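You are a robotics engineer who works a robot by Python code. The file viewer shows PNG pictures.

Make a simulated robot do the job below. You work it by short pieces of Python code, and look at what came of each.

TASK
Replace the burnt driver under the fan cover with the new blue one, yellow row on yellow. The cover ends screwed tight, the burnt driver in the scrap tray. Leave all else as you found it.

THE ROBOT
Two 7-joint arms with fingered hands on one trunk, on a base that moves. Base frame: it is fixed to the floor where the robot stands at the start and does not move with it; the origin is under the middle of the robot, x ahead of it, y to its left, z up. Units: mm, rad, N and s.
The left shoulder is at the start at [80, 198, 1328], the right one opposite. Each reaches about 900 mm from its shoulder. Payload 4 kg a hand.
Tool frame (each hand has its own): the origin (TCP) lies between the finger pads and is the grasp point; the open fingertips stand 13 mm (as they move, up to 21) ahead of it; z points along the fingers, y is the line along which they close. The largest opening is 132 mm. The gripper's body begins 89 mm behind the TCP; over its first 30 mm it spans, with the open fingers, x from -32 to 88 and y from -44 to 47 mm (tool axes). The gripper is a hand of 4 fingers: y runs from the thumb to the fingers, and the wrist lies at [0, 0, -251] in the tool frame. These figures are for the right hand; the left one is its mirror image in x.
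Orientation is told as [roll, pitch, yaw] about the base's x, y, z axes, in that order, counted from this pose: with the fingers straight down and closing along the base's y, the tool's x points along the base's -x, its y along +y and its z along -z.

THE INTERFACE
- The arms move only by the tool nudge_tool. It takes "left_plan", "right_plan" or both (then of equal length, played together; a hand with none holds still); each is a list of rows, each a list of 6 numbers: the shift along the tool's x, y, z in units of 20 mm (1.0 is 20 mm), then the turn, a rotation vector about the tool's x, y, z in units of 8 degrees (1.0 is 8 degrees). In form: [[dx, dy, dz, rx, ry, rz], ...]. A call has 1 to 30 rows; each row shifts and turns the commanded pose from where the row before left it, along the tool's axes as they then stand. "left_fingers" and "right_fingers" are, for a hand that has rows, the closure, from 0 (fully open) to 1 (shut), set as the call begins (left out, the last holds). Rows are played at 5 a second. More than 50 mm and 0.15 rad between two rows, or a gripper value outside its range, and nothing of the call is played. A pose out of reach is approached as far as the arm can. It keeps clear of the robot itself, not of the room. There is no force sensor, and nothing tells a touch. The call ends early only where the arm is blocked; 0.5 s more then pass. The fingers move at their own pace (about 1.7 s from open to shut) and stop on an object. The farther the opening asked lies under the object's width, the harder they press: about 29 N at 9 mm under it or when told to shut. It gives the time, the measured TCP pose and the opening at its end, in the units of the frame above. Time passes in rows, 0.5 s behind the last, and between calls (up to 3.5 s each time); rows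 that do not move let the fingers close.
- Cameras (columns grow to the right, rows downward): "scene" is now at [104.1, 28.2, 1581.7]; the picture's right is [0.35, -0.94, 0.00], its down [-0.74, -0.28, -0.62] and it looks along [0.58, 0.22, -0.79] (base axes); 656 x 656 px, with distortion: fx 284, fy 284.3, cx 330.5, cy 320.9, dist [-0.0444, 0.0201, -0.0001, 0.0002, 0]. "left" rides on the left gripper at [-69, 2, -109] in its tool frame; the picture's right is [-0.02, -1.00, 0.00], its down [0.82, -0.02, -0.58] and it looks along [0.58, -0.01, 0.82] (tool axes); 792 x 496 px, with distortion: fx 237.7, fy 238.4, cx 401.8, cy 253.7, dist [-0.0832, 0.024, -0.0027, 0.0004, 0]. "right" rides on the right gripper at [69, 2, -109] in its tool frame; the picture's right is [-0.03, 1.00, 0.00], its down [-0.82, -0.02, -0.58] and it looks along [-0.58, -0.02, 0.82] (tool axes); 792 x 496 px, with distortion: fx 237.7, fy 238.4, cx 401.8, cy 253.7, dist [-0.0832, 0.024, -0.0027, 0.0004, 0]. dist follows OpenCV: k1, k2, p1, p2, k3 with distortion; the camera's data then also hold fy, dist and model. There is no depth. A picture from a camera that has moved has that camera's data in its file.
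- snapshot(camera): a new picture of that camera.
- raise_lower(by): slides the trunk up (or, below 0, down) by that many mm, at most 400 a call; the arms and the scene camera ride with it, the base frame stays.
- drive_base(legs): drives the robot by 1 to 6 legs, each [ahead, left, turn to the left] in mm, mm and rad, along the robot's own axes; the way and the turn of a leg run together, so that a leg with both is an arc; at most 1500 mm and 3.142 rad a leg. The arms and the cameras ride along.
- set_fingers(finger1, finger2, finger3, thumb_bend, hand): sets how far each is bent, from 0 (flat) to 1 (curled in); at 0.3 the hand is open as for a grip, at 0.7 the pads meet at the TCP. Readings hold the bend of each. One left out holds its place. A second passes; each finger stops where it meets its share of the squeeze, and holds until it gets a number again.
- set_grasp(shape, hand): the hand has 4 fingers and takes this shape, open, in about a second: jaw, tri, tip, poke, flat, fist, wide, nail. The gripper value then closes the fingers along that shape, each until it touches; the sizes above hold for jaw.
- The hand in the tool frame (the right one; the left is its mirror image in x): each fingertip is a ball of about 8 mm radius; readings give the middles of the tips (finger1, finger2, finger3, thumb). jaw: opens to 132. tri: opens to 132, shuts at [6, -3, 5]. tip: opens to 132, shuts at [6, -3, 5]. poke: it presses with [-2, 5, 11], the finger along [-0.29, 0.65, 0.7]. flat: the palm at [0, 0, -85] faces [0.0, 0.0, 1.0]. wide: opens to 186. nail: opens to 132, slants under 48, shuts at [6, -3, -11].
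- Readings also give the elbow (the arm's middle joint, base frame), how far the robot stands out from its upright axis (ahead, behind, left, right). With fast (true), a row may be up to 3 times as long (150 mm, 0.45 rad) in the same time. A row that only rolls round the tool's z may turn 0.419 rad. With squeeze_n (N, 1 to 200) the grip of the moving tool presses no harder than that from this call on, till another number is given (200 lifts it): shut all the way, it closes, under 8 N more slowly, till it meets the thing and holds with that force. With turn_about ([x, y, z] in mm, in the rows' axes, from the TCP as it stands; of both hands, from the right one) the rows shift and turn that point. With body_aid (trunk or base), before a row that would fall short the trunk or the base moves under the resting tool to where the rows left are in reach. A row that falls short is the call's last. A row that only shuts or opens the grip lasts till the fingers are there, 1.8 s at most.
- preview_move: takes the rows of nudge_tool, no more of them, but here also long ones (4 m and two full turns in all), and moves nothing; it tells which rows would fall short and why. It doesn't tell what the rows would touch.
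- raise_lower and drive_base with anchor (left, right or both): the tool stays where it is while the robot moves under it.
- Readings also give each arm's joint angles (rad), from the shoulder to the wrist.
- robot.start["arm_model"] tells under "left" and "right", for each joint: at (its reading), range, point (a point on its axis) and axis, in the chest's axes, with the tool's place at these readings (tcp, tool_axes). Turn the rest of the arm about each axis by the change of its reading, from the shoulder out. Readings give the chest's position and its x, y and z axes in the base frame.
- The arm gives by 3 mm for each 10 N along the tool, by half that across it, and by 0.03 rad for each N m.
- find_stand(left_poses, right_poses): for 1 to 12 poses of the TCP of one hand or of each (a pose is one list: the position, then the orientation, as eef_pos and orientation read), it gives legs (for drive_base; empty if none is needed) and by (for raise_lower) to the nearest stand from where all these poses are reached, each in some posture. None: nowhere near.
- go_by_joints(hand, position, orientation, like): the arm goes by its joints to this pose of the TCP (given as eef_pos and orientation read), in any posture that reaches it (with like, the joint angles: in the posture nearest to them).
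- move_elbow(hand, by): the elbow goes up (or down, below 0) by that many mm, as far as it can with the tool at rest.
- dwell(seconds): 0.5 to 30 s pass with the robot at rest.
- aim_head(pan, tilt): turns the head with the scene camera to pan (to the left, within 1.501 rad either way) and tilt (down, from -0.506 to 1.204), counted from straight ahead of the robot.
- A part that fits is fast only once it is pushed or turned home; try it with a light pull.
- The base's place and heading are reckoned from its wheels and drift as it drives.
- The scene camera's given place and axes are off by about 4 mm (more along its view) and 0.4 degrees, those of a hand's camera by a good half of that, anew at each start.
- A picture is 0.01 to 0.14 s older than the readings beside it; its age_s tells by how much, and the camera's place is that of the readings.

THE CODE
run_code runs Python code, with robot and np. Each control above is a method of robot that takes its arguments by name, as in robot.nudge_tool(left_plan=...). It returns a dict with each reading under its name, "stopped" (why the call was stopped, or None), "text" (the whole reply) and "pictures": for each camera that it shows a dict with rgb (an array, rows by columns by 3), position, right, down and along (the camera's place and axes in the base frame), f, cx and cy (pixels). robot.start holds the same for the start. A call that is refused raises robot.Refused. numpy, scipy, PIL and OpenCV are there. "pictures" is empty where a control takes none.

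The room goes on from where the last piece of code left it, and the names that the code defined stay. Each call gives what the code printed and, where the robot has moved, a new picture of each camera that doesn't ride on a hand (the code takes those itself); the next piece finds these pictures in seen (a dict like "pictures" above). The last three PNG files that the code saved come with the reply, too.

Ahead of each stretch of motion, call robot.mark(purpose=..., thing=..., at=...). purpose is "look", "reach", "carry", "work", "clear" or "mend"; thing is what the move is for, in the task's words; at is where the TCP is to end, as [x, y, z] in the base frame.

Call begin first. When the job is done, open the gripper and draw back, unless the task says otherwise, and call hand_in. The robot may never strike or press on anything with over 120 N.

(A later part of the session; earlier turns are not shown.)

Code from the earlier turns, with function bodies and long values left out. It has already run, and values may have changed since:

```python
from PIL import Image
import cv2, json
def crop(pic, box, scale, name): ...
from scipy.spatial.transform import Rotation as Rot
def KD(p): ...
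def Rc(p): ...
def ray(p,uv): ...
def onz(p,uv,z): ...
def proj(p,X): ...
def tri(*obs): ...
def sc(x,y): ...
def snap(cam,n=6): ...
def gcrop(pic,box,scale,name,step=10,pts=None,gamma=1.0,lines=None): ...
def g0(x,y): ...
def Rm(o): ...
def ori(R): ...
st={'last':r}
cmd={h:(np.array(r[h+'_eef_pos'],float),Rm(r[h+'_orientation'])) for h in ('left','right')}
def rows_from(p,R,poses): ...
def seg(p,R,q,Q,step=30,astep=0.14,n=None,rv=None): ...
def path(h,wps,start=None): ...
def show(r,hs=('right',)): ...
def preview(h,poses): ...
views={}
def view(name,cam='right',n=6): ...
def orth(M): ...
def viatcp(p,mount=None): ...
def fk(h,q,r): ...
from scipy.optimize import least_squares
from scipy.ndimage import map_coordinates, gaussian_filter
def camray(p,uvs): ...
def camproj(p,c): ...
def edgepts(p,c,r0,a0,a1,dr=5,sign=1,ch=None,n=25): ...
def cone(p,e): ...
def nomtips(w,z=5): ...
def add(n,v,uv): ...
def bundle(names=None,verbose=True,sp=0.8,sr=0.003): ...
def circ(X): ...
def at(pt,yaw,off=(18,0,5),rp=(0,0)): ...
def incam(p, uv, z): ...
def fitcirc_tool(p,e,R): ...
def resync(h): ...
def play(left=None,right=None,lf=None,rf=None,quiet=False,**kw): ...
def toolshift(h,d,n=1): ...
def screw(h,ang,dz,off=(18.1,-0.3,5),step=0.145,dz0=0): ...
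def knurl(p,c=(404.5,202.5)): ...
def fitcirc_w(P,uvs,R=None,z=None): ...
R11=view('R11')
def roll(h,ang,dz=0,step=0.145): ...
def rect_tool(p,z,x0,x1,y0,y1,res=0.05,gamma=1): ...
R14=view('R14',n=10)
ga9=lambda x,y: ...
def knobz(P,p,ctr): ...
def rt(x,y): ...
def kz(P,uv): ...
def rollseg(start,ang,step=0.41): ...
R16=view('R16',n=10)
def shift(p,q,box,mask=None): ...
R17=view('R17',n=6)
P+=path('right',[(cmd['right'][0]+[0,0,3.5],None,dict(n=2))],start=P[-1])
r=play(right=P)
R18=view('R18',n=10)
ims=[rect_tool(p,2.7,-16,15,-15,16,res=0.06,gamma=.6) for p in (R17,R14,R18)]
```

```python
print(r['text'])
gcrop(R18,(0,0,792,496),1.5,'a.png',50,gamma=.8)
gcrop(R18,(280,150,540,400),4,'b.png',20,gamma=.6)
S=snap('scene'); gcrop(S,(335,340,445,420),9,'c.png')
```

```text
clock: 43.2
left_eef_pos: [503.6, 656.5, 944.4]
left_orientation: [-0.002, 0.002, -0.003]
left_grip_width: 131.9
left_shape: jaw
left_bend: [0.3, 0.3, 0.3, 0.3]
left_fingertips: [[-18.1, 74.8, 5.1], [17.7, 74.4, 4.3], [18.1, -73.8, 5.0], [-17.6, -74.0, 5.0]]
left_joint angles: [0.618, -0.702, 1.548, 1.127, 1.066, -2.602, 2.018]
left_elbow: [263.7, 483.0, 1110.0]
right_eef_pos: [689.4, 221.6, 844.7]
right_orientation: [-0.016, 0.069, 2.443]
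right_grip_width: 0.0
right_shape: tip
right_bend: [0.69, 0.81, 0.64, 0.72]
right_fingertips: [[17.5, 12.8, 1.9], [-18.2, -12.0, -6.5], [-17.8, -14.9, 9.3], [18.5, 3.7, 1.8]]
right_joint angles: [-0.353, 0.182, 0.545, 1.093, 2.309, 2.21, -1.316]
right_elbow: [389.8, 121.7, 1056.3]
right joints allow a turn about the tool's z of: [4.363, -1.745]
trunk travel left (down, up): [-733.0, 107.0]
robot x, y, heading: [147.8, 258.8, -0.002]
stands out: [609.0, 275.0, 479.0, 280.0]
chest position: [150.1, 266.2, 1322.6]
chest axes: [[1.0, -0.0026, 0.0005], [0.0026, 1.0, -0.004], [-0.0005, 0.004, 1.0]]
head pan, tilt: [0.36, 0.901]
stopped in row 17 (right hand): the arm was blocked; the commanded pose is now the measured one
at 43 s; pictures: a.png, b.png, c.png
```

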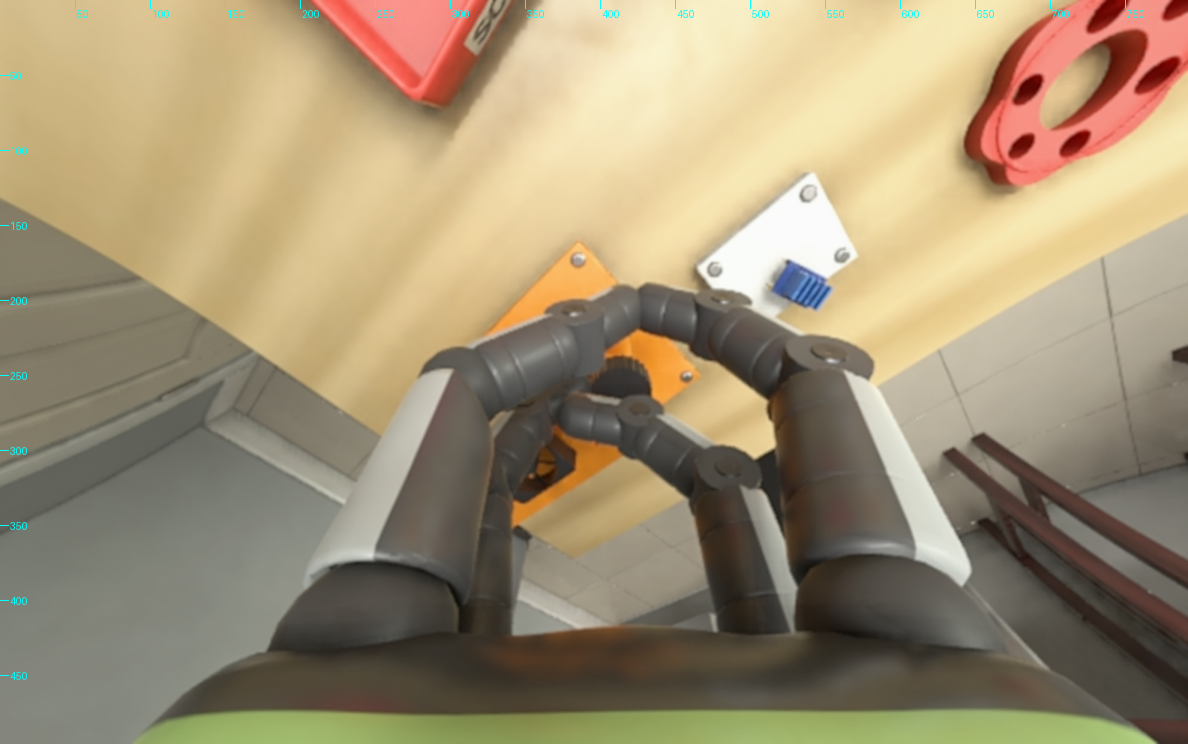

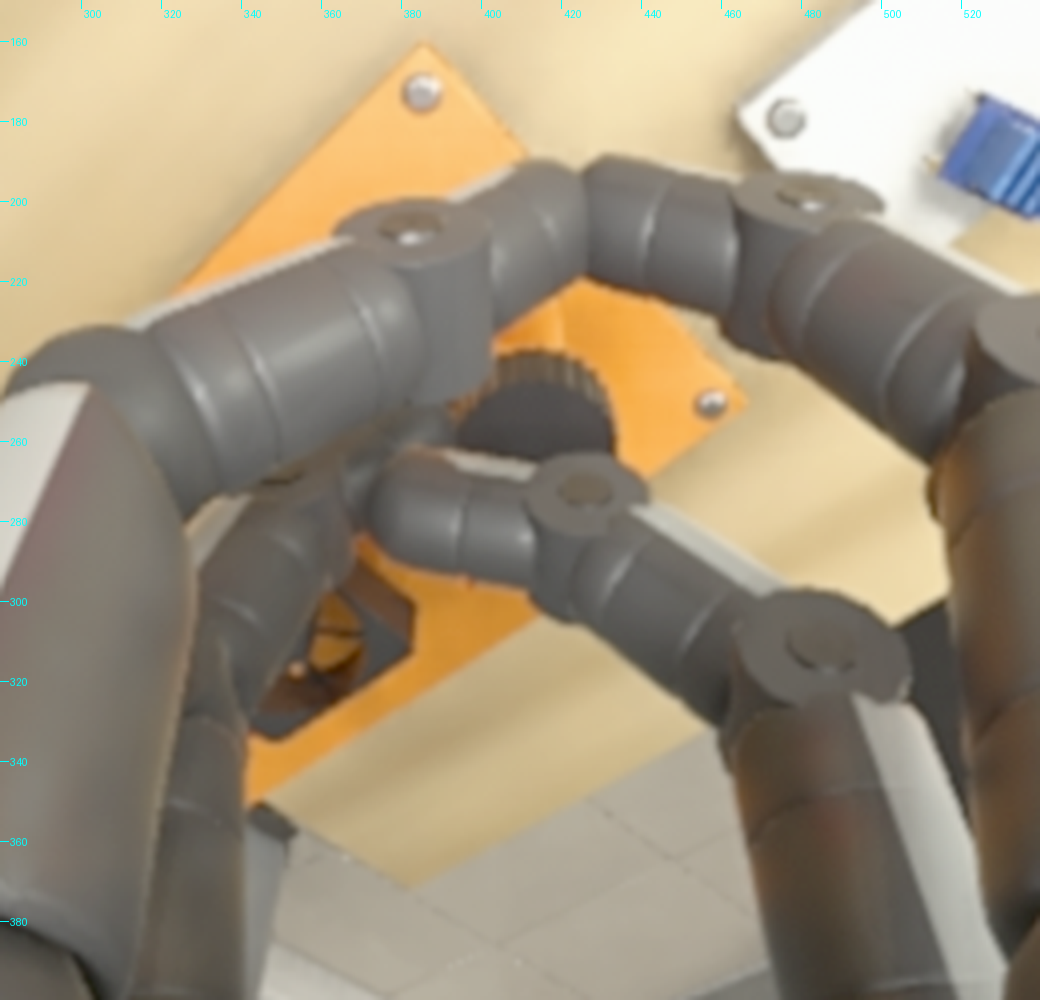

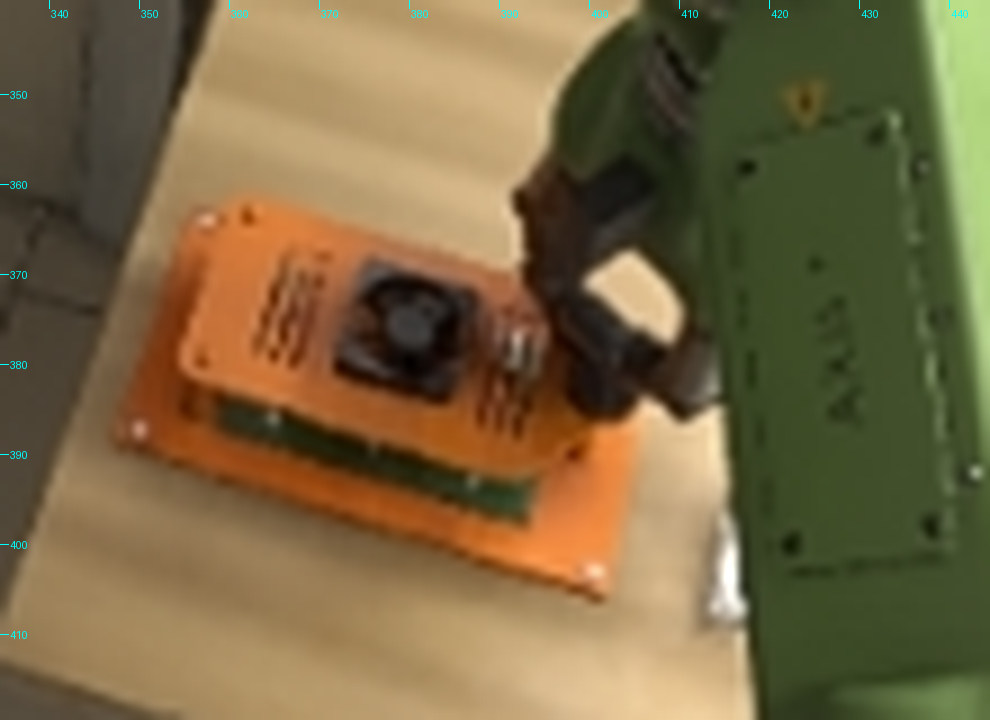

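```python
robot.mark(purpose="mend",thing="fan cover screw",at=[680,226,860])
r=play(right=path('right',[([689.4,221.6,858],[0,0,2.443],dict(n=3))]))
print(r['robot x, y, heading'],r['chest position'],r['chest axes'])
R19=view('R19',n=6); gcrop(R19,(280,130,540,380),4,'b.png',20,gamma=.6)
```

```text
t 44.3 stopped None
right [692.6, 217.8, 858.3] [0.004, 0.0, 2.443] w 0.0 bend [0.69, 0.81, 0.65, 0.72] 
 tips [[17.5, 12.8, 1.9], [-18.2, -12.0, -6.5], [-17.8, -14.9, 9.3], [18.6, 3.9, 1.6]] 
 q [-0.328, 0.218, 0.578, 1.033, 2.29, 2.313, -1.398] elbow [401.7, 122.8, 1069.5] 
 cmd [689.4 221.6 858. ] [0.0, 0.0, 2.443]
[155.9, 263.8, -0.006] [154.1, 260.5, 1322.4] [[1.0, -0.0044, -0.002], [0.0044, 1.0, -0.0007], [0.002, 0.0007, 1.0]]
at 44 s; pictures: scene, b.png
```

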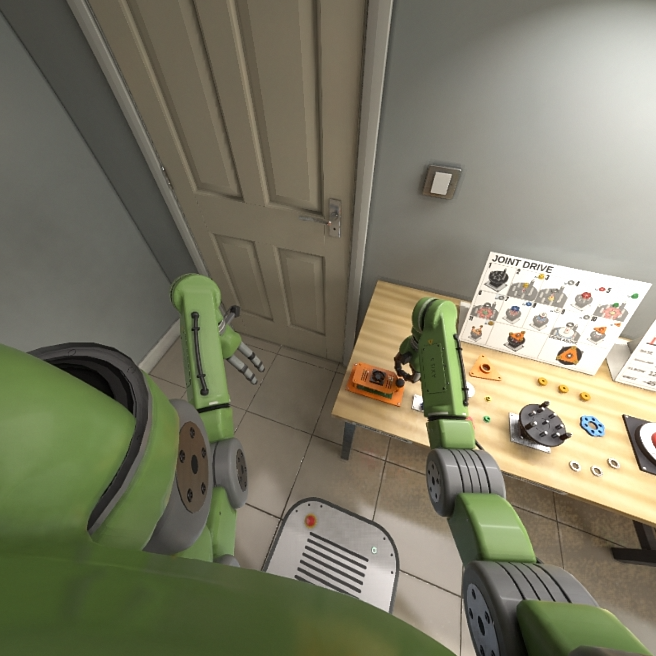

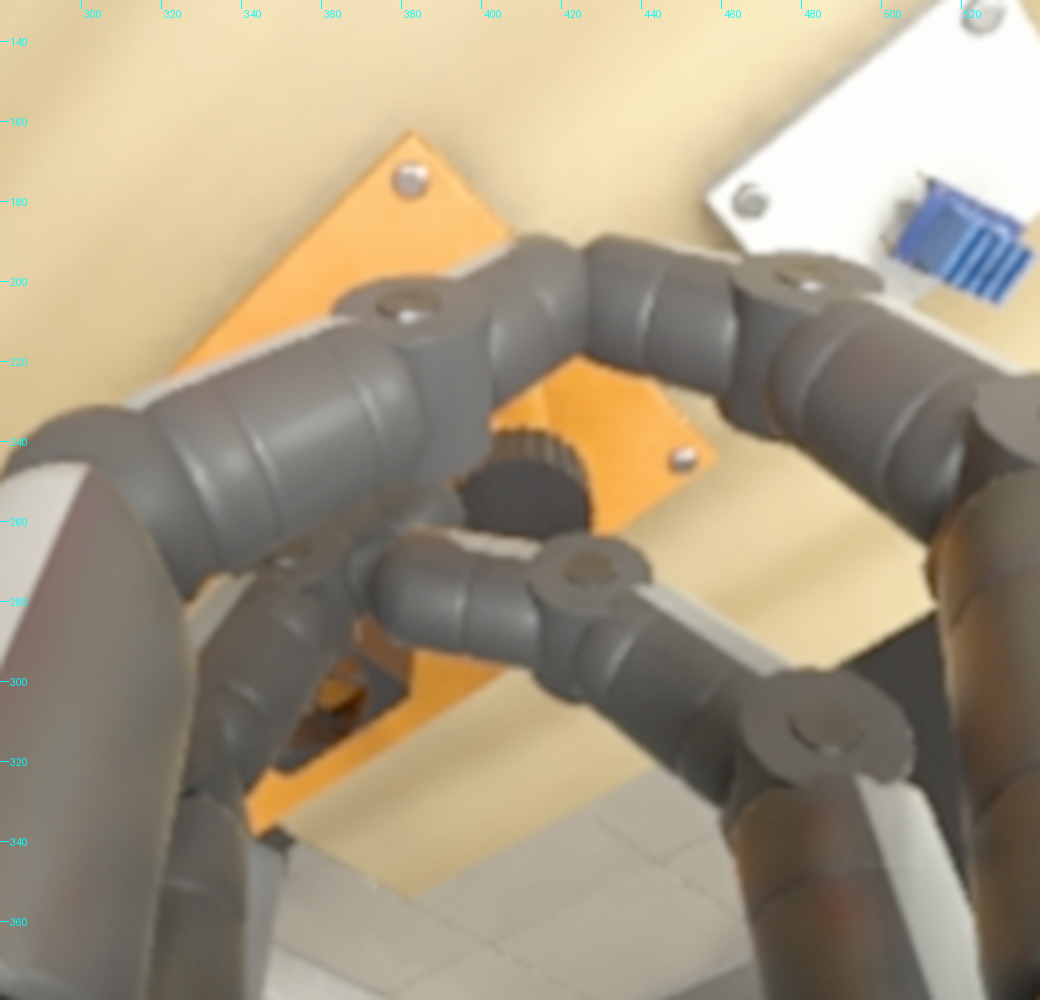

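```python
r=robot.set_grasp(shape='jaw',hand='right'); st['last']=r; show(r)
print(r['robot x, y, heading'],r['chest position'])
R20=view('R20',n=10); gc=gcrop(R20,(300,140,540,360),4.5,'b.png',20,gamma=.8)
gd=gcrop(R20,(375,215,445,290),13,'a.png',10,gamma=.6)
```

```text
t 45.2 stopped None
right [692.5, 218.1, 858.3] [0.004, 0.002, 2.443] w 122.9 bend [0.33, 0.31, 0.32, 0.33] 
 tips [[18.6, 69.3, 7.2], [-18.0, 71.3, 6.8], [-18.1, -71.4, 7.3], [17.6, -71.3, 5.5]] 
 q [-0.328, 0.218, 0.576, 1.033, 2.29, 2.313, -1.398] elbow [401.7, 122.8, 1069.5] 
 cmd [689.4 221.6 858. ] [0.0, 0.0, 2.443]
[155.9, 263.8, -0.004] [154.0, 260.7, 1322.4]
at 45 s; pictures: scene, b.png, a.png
```

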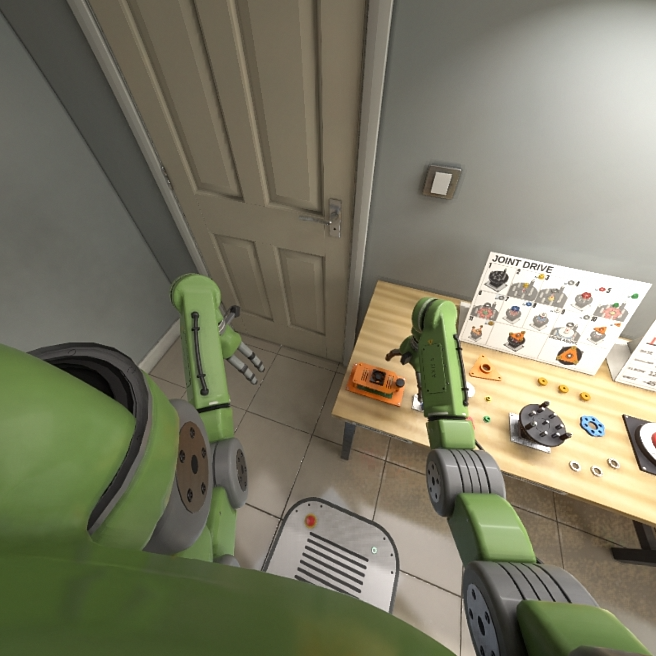

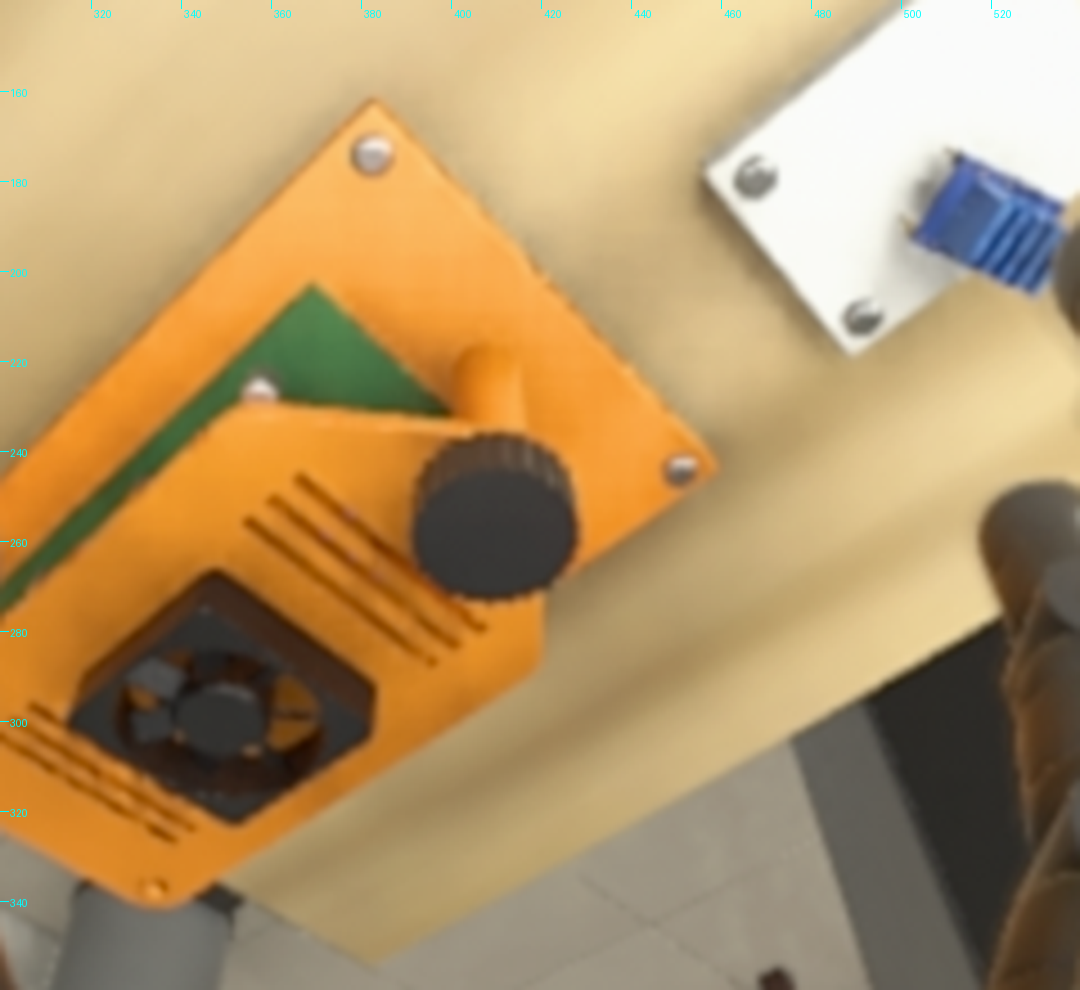

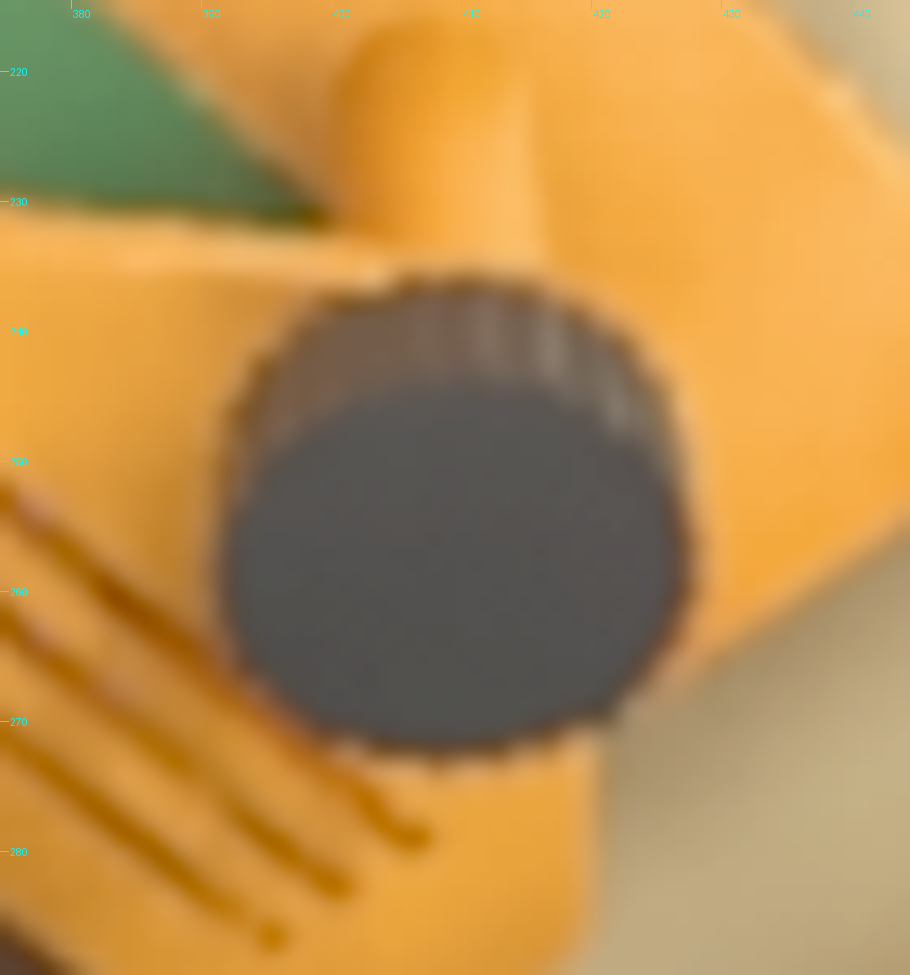

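```python
for n,b in [('scr br',(373,154)),('scr fr',(681,468)),('pad bl',(703,176)),('pad fl',(852,356)),('pad s bl',(755,177)),('pad s fl',(863,318)),('pcb br',(312,283)),('fan',(220,718)),('pinF',(153,888)),('s1b',(296,475)),('s1f',(486,630)),('s3b',(246,519)),('s3f',(437,664))]:
    add(n,'R20',gc(*b))
PV,PT=bundle()
print(kz(PV['R20'],gd(457,570)),kz(PV['R13'],(410.3,240.3)),kz(PV['R14'],(403.7,238.3)))
o,d=ray(PV['R20'],gd(460,272)); K0=PT['knob']; s_=(np.linalg.norm(K0[:2]-o[:2])-12.6)/np.linalg.norm(d[:2]); print('knob lower edge',o+d*s_)
```

```text
cost 53.07350634432903 ball 7.830207423130301
right mount [  64.22   -1.45 -104.02] [-0.0012, 0.0056, -0.0024]
R1 [ 0.32  0.63 -0.28] [0.0023, -0.0018, 0.0015]
R13 [-0.49  0.17  0.26] [-0.0009, 0.0018, -0.0008]
R14 [ 1.03 -1.17 -0.8 ] [-0.0005, 0.0004, -0.0014]
R2 [-0.54 -0.64 -0.38] [0.0, -0.0008, 0.0032]
R20 [ 0.22 -0.41  0.11] [0.0002, 0.0005, -0.0013]
R4 [-0.44  1.06  0.32] [-0.0006, -0.0011, 0.0012]
R7 [-0.44  0.13 -0.11] [-0.0008, -0.0003, 0.0016]
R9b [0.45 0.18 0.92] [0.0014, 0.0019, -0.0035]
knob [670.78 233.5  835.8 ] {'R1': 0.2, 'R2': 0.1, 'R4': 0.3, 'R7': 0.3}
fan [669.03 297.23 831.27] {'R1': 0.4, 'R2': 0.5, 'R4': 0.4, 'R9b': 0.6, 'R7': 0.3, 'R14': 0.3, 'R20': 0.4}
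scr fr [629.42 218.8  786.31] {'R1': 0.0, 'R2': 0.4, 'R4': 0.4, 'R9b': 0.3, 'R13': 0.2, 'R20': 0.1}
scr br [713.2  221.24 786.59] {'R1': 0.3, 'R2': 0.1, 'R4': 0.1, 'R9b': 0.1, 'R7': 0.4, 'R14': 0.3, 'R20': 0.2}
s1f [648.28 254.6  822.61] {'R1': 0.3, 'R2': 0.2, 'R4': 0.4, 'R9b': 0.3, 'R7': 0.6, 'R13': 0.5, 'R20': 0.4}
s1b [691.83 255.86 822.87] {'R1': 0.1, 'R2': 0.2, 'R4': 0.3, 'R7': 0.3, 'R14': 0.4, 'R20': 0.2}
s3f [647.99 266.53 822.41] {'R1': 0.1, 'R2': 0.2, 'R4': 0.3, 'R9b': 0.2, 'R7': 0.2, 'R13': 0.1, 'R20': 0.6}
s3b [691.53 267.72 822.6 ] {'R1': 0.3, 'R2': 0.3, 'R4': 0.4, 'R9b': 0.6, 'R7': 0.2, 'R14': 0.3, 'R20': 0.3}
pad fl [629.45 181.03 787.51] {'R1': 0.3, 'R2': 0.2, 'R4': 0.1, 'R9b': 0.5, 'R13': 0.3, 'R20': 0.4}
pad bl [675.15 182.53 788.34] {'R1': 0.1, 'R2': 0.2, 'R4': 0.3, 'R9b': 0.7, 'R7': 0.2, 'R14': 0.4, 'R20': 0.4}
pad br [677.32 121.86 785.77] {'R1': 0.3, 'R2': 0.3, 'R9b': 0.3, 'R13': 0.3}
pad fr [631.47 121.83 787.94] {'R1': 0.2, 'R2': 0.7, 'R9b': 0.2, 'R13': 0.2}
pad s fl [635.52 175.48 789.12] {'R1': 0.1, 'R2': 0.8, 'R4': 0.5, 'R9b': 0.4, 'R13': 0.3, 'R20': 0.0}
pad s bl [669.29 176.29 788.34] {'R1': 0.3, 'R2': 0.2, 'R4': 0.3, 'R9b': 0.4, 'R7': 0.3, 'R14': 0.5, 'R20': 0.1}
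pinF [639.41 356.67 822.22] {'R14': 0.1, 'R1': 0.2, 'R20': 0.2}
pcb br [704.29 244.58 787.41] {'R14': 0.2, 'R20': 0.2}
pcb fr [636.99 242.75 786.28] {'R13': 0.3, 'R1': 0.3, 'R9b': 0.2}
pcb fl [634.29 348.18 787.53] {'R13': 0.2, 'R1': 0.3}
pinB [696.36 358.7  821.22] {'R13': 0.1, 'R1': 0.1}
[0.06 0.08 1.4 ] [-0.   -0.03  1.08] [ 0.13 -0.15  1.5 ]
knob lower edge [680.2  225.08 829.43]
at 45 s; pictures: none, as the robot has not moved
```

```python
resync('right')
robot.mark(purpose="reach",thing="fan cover screw",at=[670.6,233.7,838.3])
r=play(right=path('right',[([670.6,233.7,856],[0,0,2.443],dict(n=4))]),rf=0.72,quiet=True)
print(r['right_grip_width'])
if r['right_grip_width']<48:
    r=play(right=path('right',[([670.6,233.7,838.3],[0,0,2.443],dict(n=3))]))
R21=view('R21',n=10); g=gcrop(R21,(320,150,500,300),6,'a.png',10,gamma=.8)
Image.fromarray(rect_tool(R21,1.0,-22,22,-22,22,res=0.05,gamma=.6)).save('c.png')
```

```text
66.5
at 47 s; pictures: scene, a.png, c.png
```

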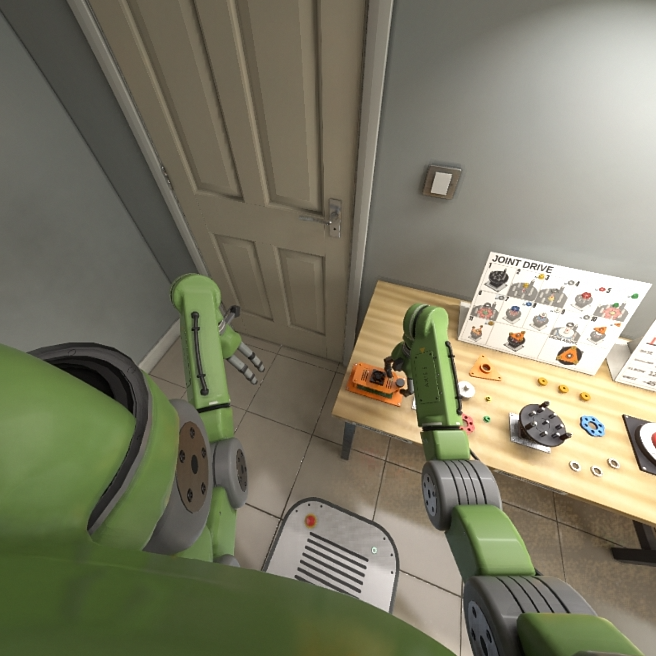

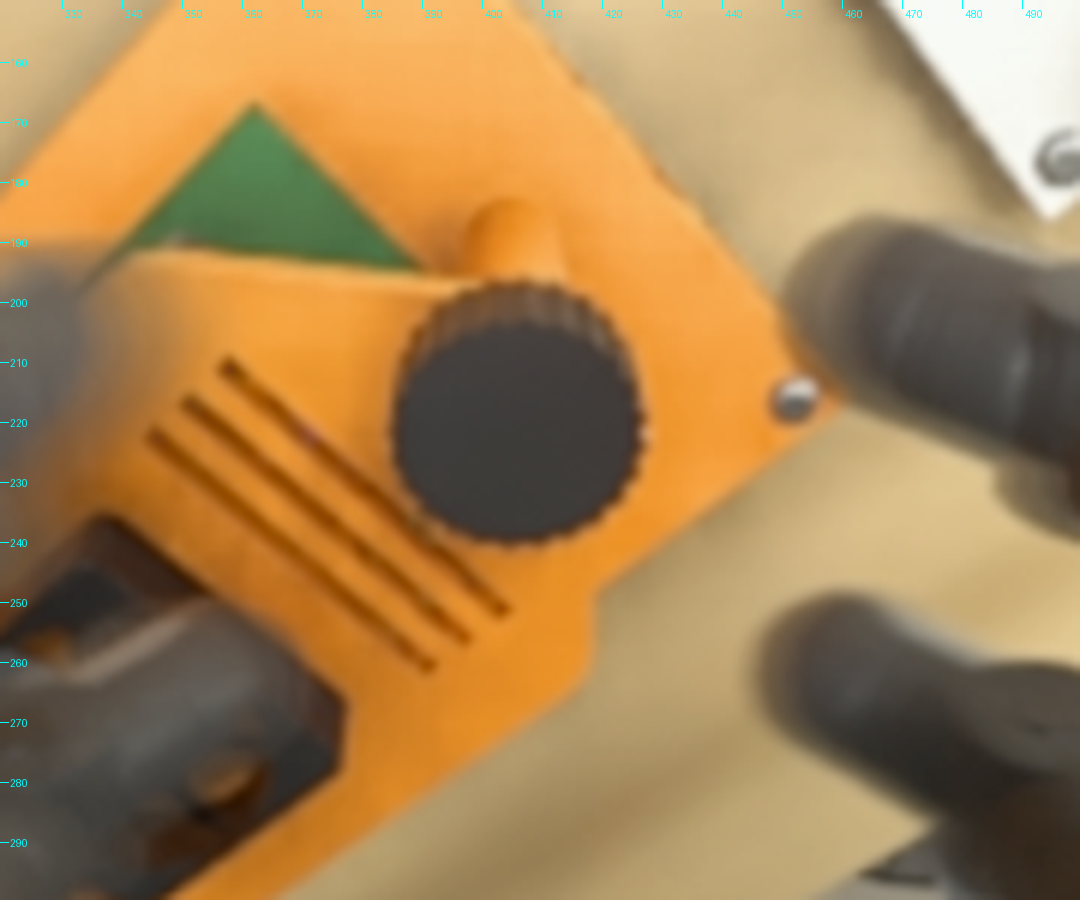

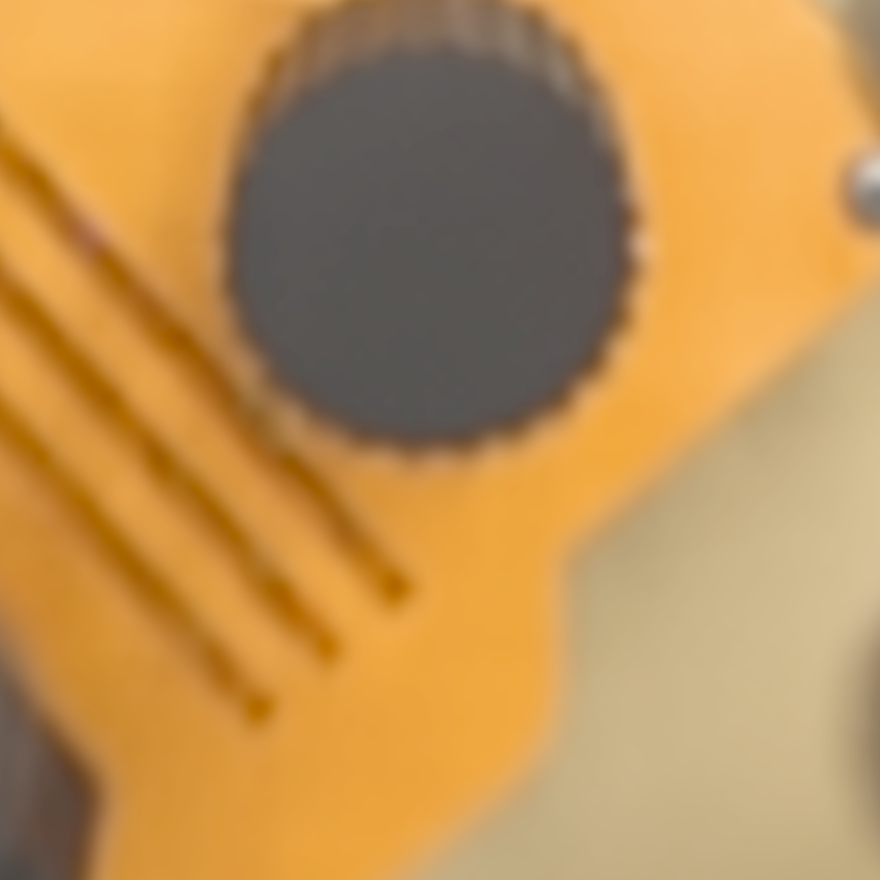

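```python
show(r); k=incam(R21,g(518,433),18.8); print(k, fitcirc_tool(R21,edgepts(R21,g(518,433),20,0,180,dr=3,n=50),12.5))
r=play(right=path('right',[([670.6,233.7,838.3],[0,0,2.443],dict(n=3))]))
R22=view('R22',n=10); g=gcrop(R22,(320,150,500,300),6,'a.png',10,gamma=.8)
Image.fromarray(rect_tool(R22,1.0,-22,22,-22,22,res=0.05,gamma=.6)).save('c.png')
```

```text
t 46.7 stopped None
right [668.5, 233.2, 856.1] [-0.001, -0.004, 2.443] w 66.5 bend [0.53, 0.54, 0.53, 0.47] 
 tips [[17.9, 36.8, 4.7], [-18.2, 34.3, 5.4], [-17.4, -35.7, 5.0], [18.4, -45.2, 5.3]] 
 q [-0.372, 0.148, 0.606, 1.091, 2.278, 2.34, -1.37] elbow [384.0, 120.9, 1058.2] 
 cmd [670.6 233.7 856. ] [0.0, 0.0, 2.443]
[ 0.83 -0.26 18.8 ] [  51.73   -1.82 -104.02]
t 48.1 stopped None
right [670.0, 231.8, 837.2] [0.002, -0.006, 2.441] w 37.2 bend [0.59, 0.59, 0.59, 0.58] 
 tips [[17.9, 25.4, 4.7], [-17.8, 26.9, 4.8], [-17.8, -25.3, 4.9], [18.5, -26.2, 4.1]] 
 q [-0.37, 0.168, 0.55, 1.082, 2.328, 2.265, -1.323] elbow [385.5, 123.1, 1053.0] 
 cmd [670.6 233.7 838.3] [0.0, 0.0, 2.443]
at 48 s; pictures: scene, a.png, c.png
```

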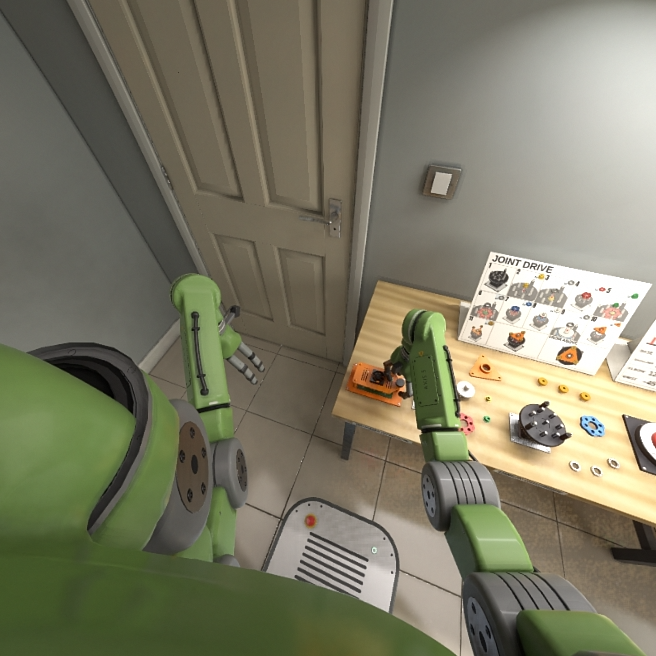

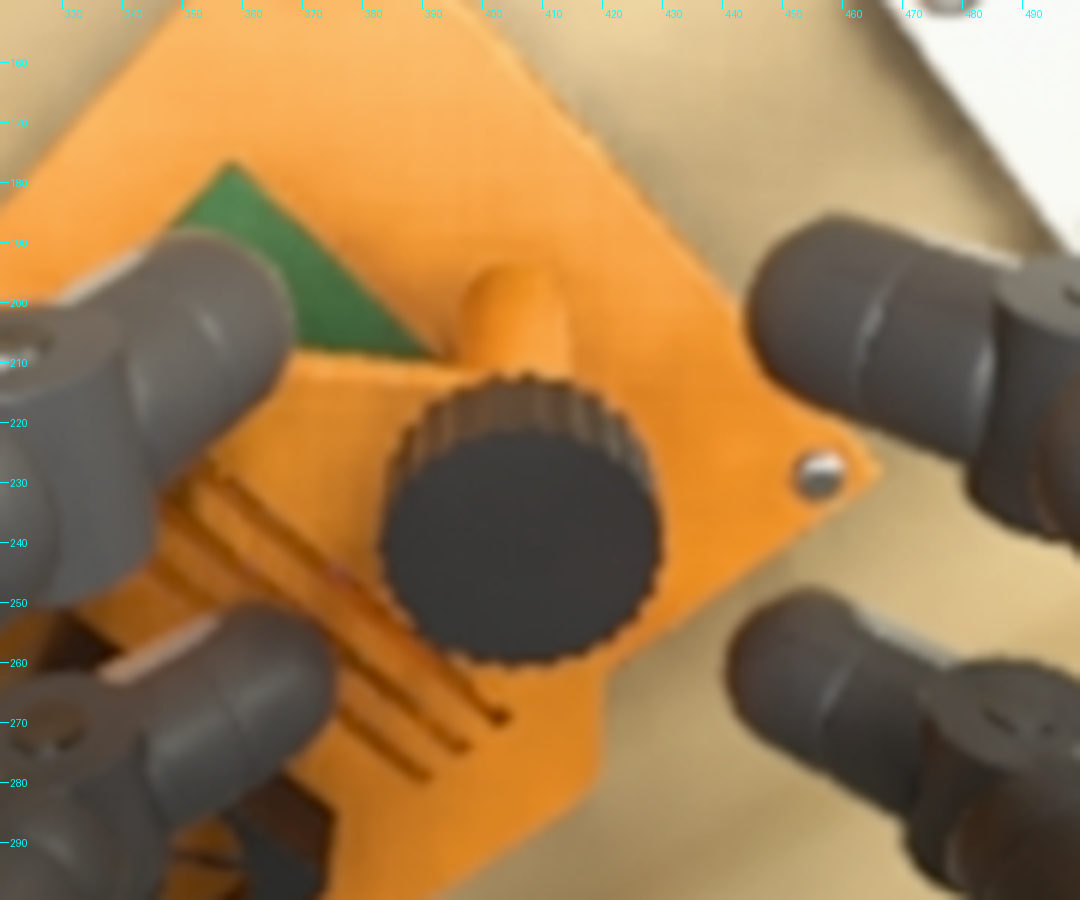

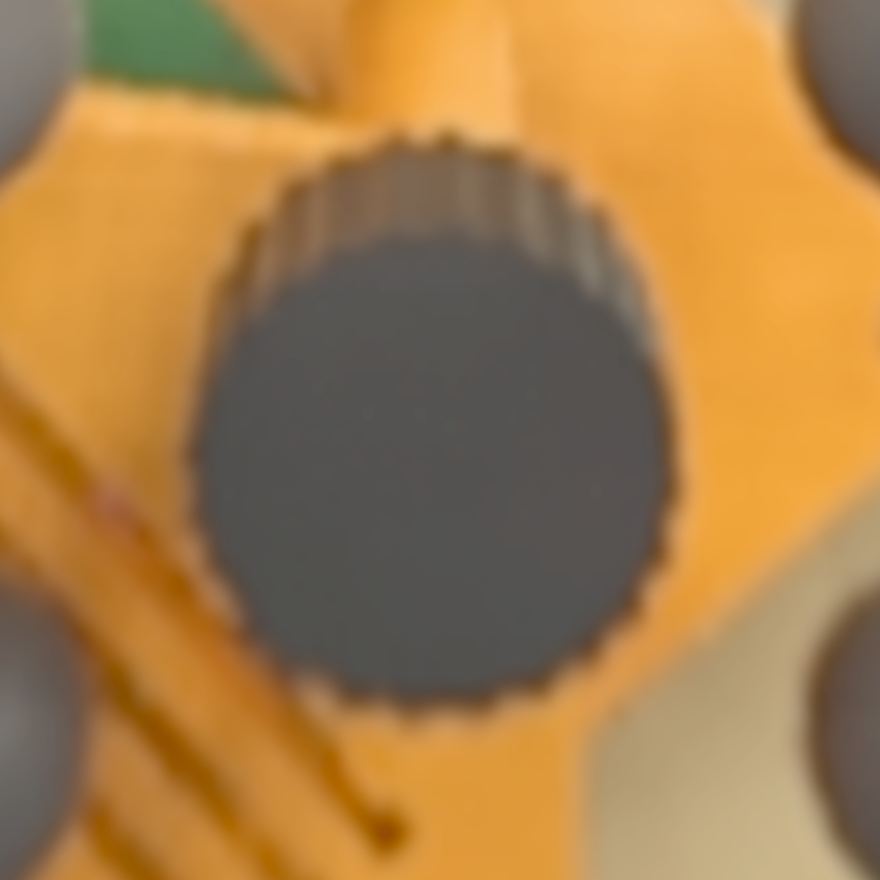

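```python
def refine(p,uv,rad=4,sign=1):
    # centroid of a bright/dark blob
    G=p['rgb'].astype(float)[...,2]; u0,v0=uv
    for it in range(4):
        V,U=np.mgrid[int(v0)-rad-1:int(v0)+rad+3,int(u0)-rad-1:int(u0)+rad+3]; W=G[V,U]*sign; m=(U-u0)**2+(V-v0)**2<=(rad+1)**2
        W=np.clip(W-np.percentile(W[m],30),0,None)*m; u0,v0=(W*U).sum()/W.sum(),(W*V).sum()/W.sum()
    return u0,v0
def overlay(name,box,scale,fn='a.png',names=None,P=None):
    p=views[name]; P=P or PV.get(name) or viatcp(p); names=names or list(PT)
    uv=proj(P,[PT[n] for n in names]); 
    print({n:np.round(u,1).tolist() for n,u in zip(names,uv) if box[0]<u[0]<box[2] and box[1]<u[1]<box[3]})
    return gcrop(p,box,scale,fn,20,pts=uv)
ge=overlay('R22',(300,90,600,330),4)
```

```text
{'knob': [403.5, 239.6], 'fan': [331.2, 293.6], 'scr fr': [454.3, 228.6], 'scr br': [371.4, 139.8], 's1f': [401.7, 269.8], 's1b': [348.9, 226.2], 's3f': [388.5, 279.2], 's3b': [336.0, 238.3], 'pad fl': [499.6, 197.5], 'pad bl': [461.3, 145.6], 'pad fr': [582.9, 135.2], 'pad s fl': [503.4, 186.7], 'pad s bl': [475.2, 146.2], 'pcb br': [355.8, 176.9], 'pcb fr': [422.9, 240.3], 'pcb fl': [337.3, 306.0]}
at 48 s; pictures: a.png
```

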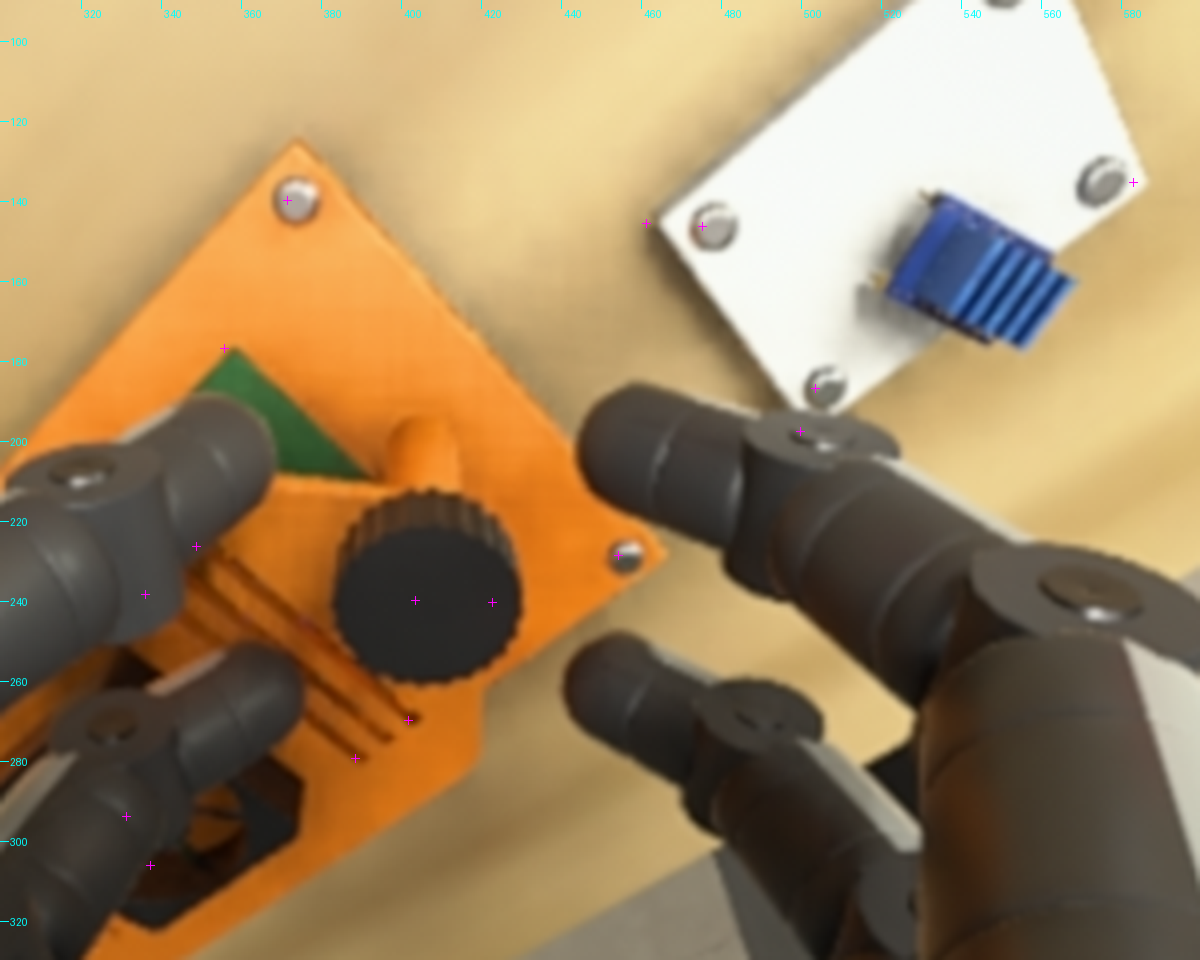

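```python
def pnp(p,pairs,sp=2.0,sr=0.004,verbose=True):
    X=np.array([PT[n] if isinstance(n,str) else n for n,_ in pairs]); U=np.array([u for _,u in pairs])
    def mk(d):
        q=dict(p); q['tcp']=p['tcp']+d[:3]; q['R']=Rot.from_rotvec(d[3:]).as_matrix()@p['R']; return viatcp(q)
    s=least_squares(lambda d:np.r_[(proj(mk(d),X)-U).ravel()/.4,d[:3]/sp,d[3:]/sr],np.zeros(6),x_scale=[1,1,1,.003,.003,.003],loss='soft_l1',f_scale=2)
    P=mk(s.x)
    if verbose: print('pnp tcp',P['tcp'],np.round(ori(P['R']),4).tolist(),'corr',s.x[:3],'res',np.linalg.norm(proj(P,X)-U,axis=1))
    return P
P22=pnp(R22,[('scr br',ge(296,200)),('scr fr',ge(626,555)),('pad s bl',ge(714,227)),('pad s fl',ge(825,387)),('pad bl',ge(657,222)),('pad fr',ge(1149,182)),('pcb br',ge(234,346)),('s1f',ge(419,719)),('s3f',ge(366,759))])
print(kz(P22,g(522,546)), P22['R'].T@(PT['knob']+[0,0,1.4]-P22['tcp']))
```

```text
pnp tcp [670.85 233.02 836.86] [-0.0002, -0.0087, 2.4411] corr [ 0.85  1.22 -0.34] res [0.42 0.42 0.46 0.29 0.27 0.64 0.41 0.5  0.39]
[-0.05 -0.06  0.87] [-0.37 -0.33 -0.34]
at 48 s; pictures: none, as the robot has not moved
```

```python
robot.mark(purpose="work",thing="fan cover screw",at=[670.6,233.7,839.3])
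r=play(right=toolshift('right',[0,0,-1.0])+[(cmd['right'][0]+[0,0,1.0],cmd['right'][1])]*4,rf=1.0)
R23=view('R23',n=8)
r=play(right=roll('right',np.radians(67.5),0.3))
R24=view('R24',n=8)
ims=[rect_tool(p,1.0,-18,18,-18,18,res=0.07,gamma=.55) for p in (R22,R23,R24)]
Image.fromarray(np.hstack(ims)).save('c.png')
```

```text
t 49.6 stopped None
right [671.4, 232.4, 838.6] [0.0, -0.005, 2.441] w 0.0 bend [0.7, 0.7, 0.7, 0.7] 
 tips [[17.7, 7.6, 6.6], [-18.6, 7.8, 5.8], [-18.1, -7.1, 6.2], [17.9, -7.7, 6.7]] 
 q [-0.37, 0.166, 0.555, 1.084, 2.327, 2.271, -1.325] elbow [385.5, 123.1, 1053.0] 
 cmd [670.6 233.7 839.3] [0.0, 0.0, 2.443]
t 51.9 stopped None
right [671.4, 232.1, 838.2] [0.0, -0.003, -2.66] w 0.0 bend [0.71, 0.71, 0.72, 0.71] 
 tips [[18.9, 4.5, 5.2], [-17.8, 5.2, 5.1], [-18.0, -4.5, 5.0], [19.2, -3.5, 3.6]] 
 q [-0.372, 0.105, 0.703, 0.962, 2.36, 2.211, -2.468] elbow [385.2, 120.3, 1064.4] 
 cmd [670.6 233.7 839.6] [0.0, 0.0, -2.662]
at 52 s; pictures: scene, c.png
```

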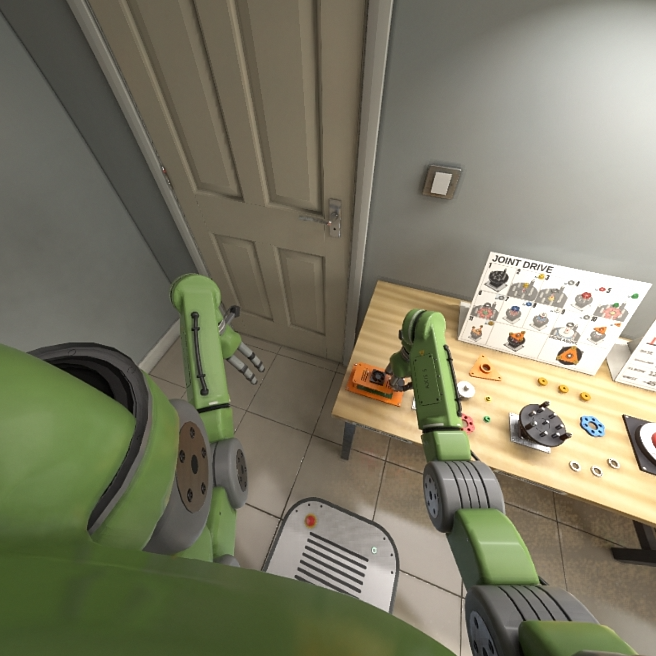

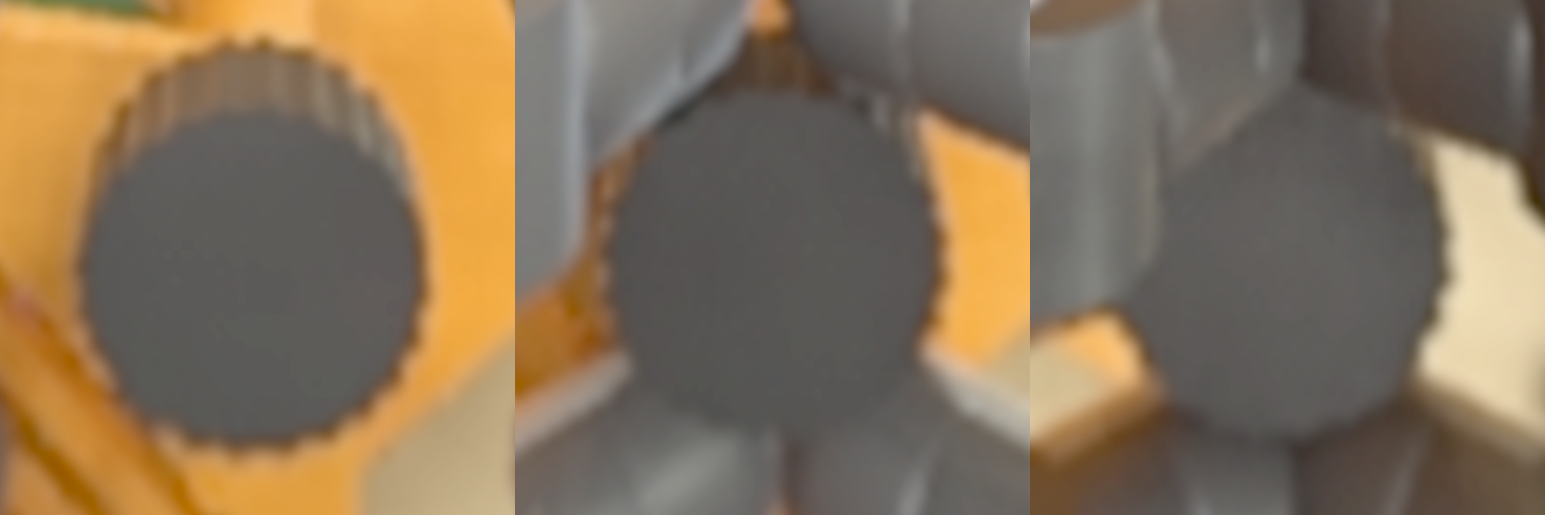

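```python
r=play(right=toolshift('right',[0,0,-3.0],n=2))
R25=view('R25',n=8)
ims=[rect_tool(p,1.0,-18,18,-18,18,res=0.07,gamma=.55) for p in (R24,R25)]
Image.fromarray(np.hstack(ims)).save('c.png')
gcrop(R25,(150,60,520,300),3.2,'a.png',20)
for n,b in [('knob',(385,222,432,262)),('screw',(440,150,480,200)),('slots',(345,160,400,190)),('fan',(260,130,330,200))]:
    print(n,shift(R24,R25,b))
```

```text
t 52.6 stopped None
right [670.7, 232.9, 839.7] [-0.002, -0.004, -2.665] w 0.0 bend [0.71, 0.71, 0.72, 0.71] 
 tips [[17.8, 4.7, 4.1], [-17.8, 5.2, 5.1], [-18.0, -4.5, 5.0], [17.4, -3.8, 4.1]] 
 q [-0.374, 0.103, 0.709, 0.962, 2.356, 2.218, -2.468] elbow [385.2, 120.3, 1064.4] 
 cmd [670.6 233.7 842.6] [0.0, 0.0, -2.662]
knob [0.71 0.02]
screw [ 0.   -0.01]
slots [1.15 0.19]
fan [1.59 0.  ]
at 53 s; pictures: scene, c.png, a.png
```

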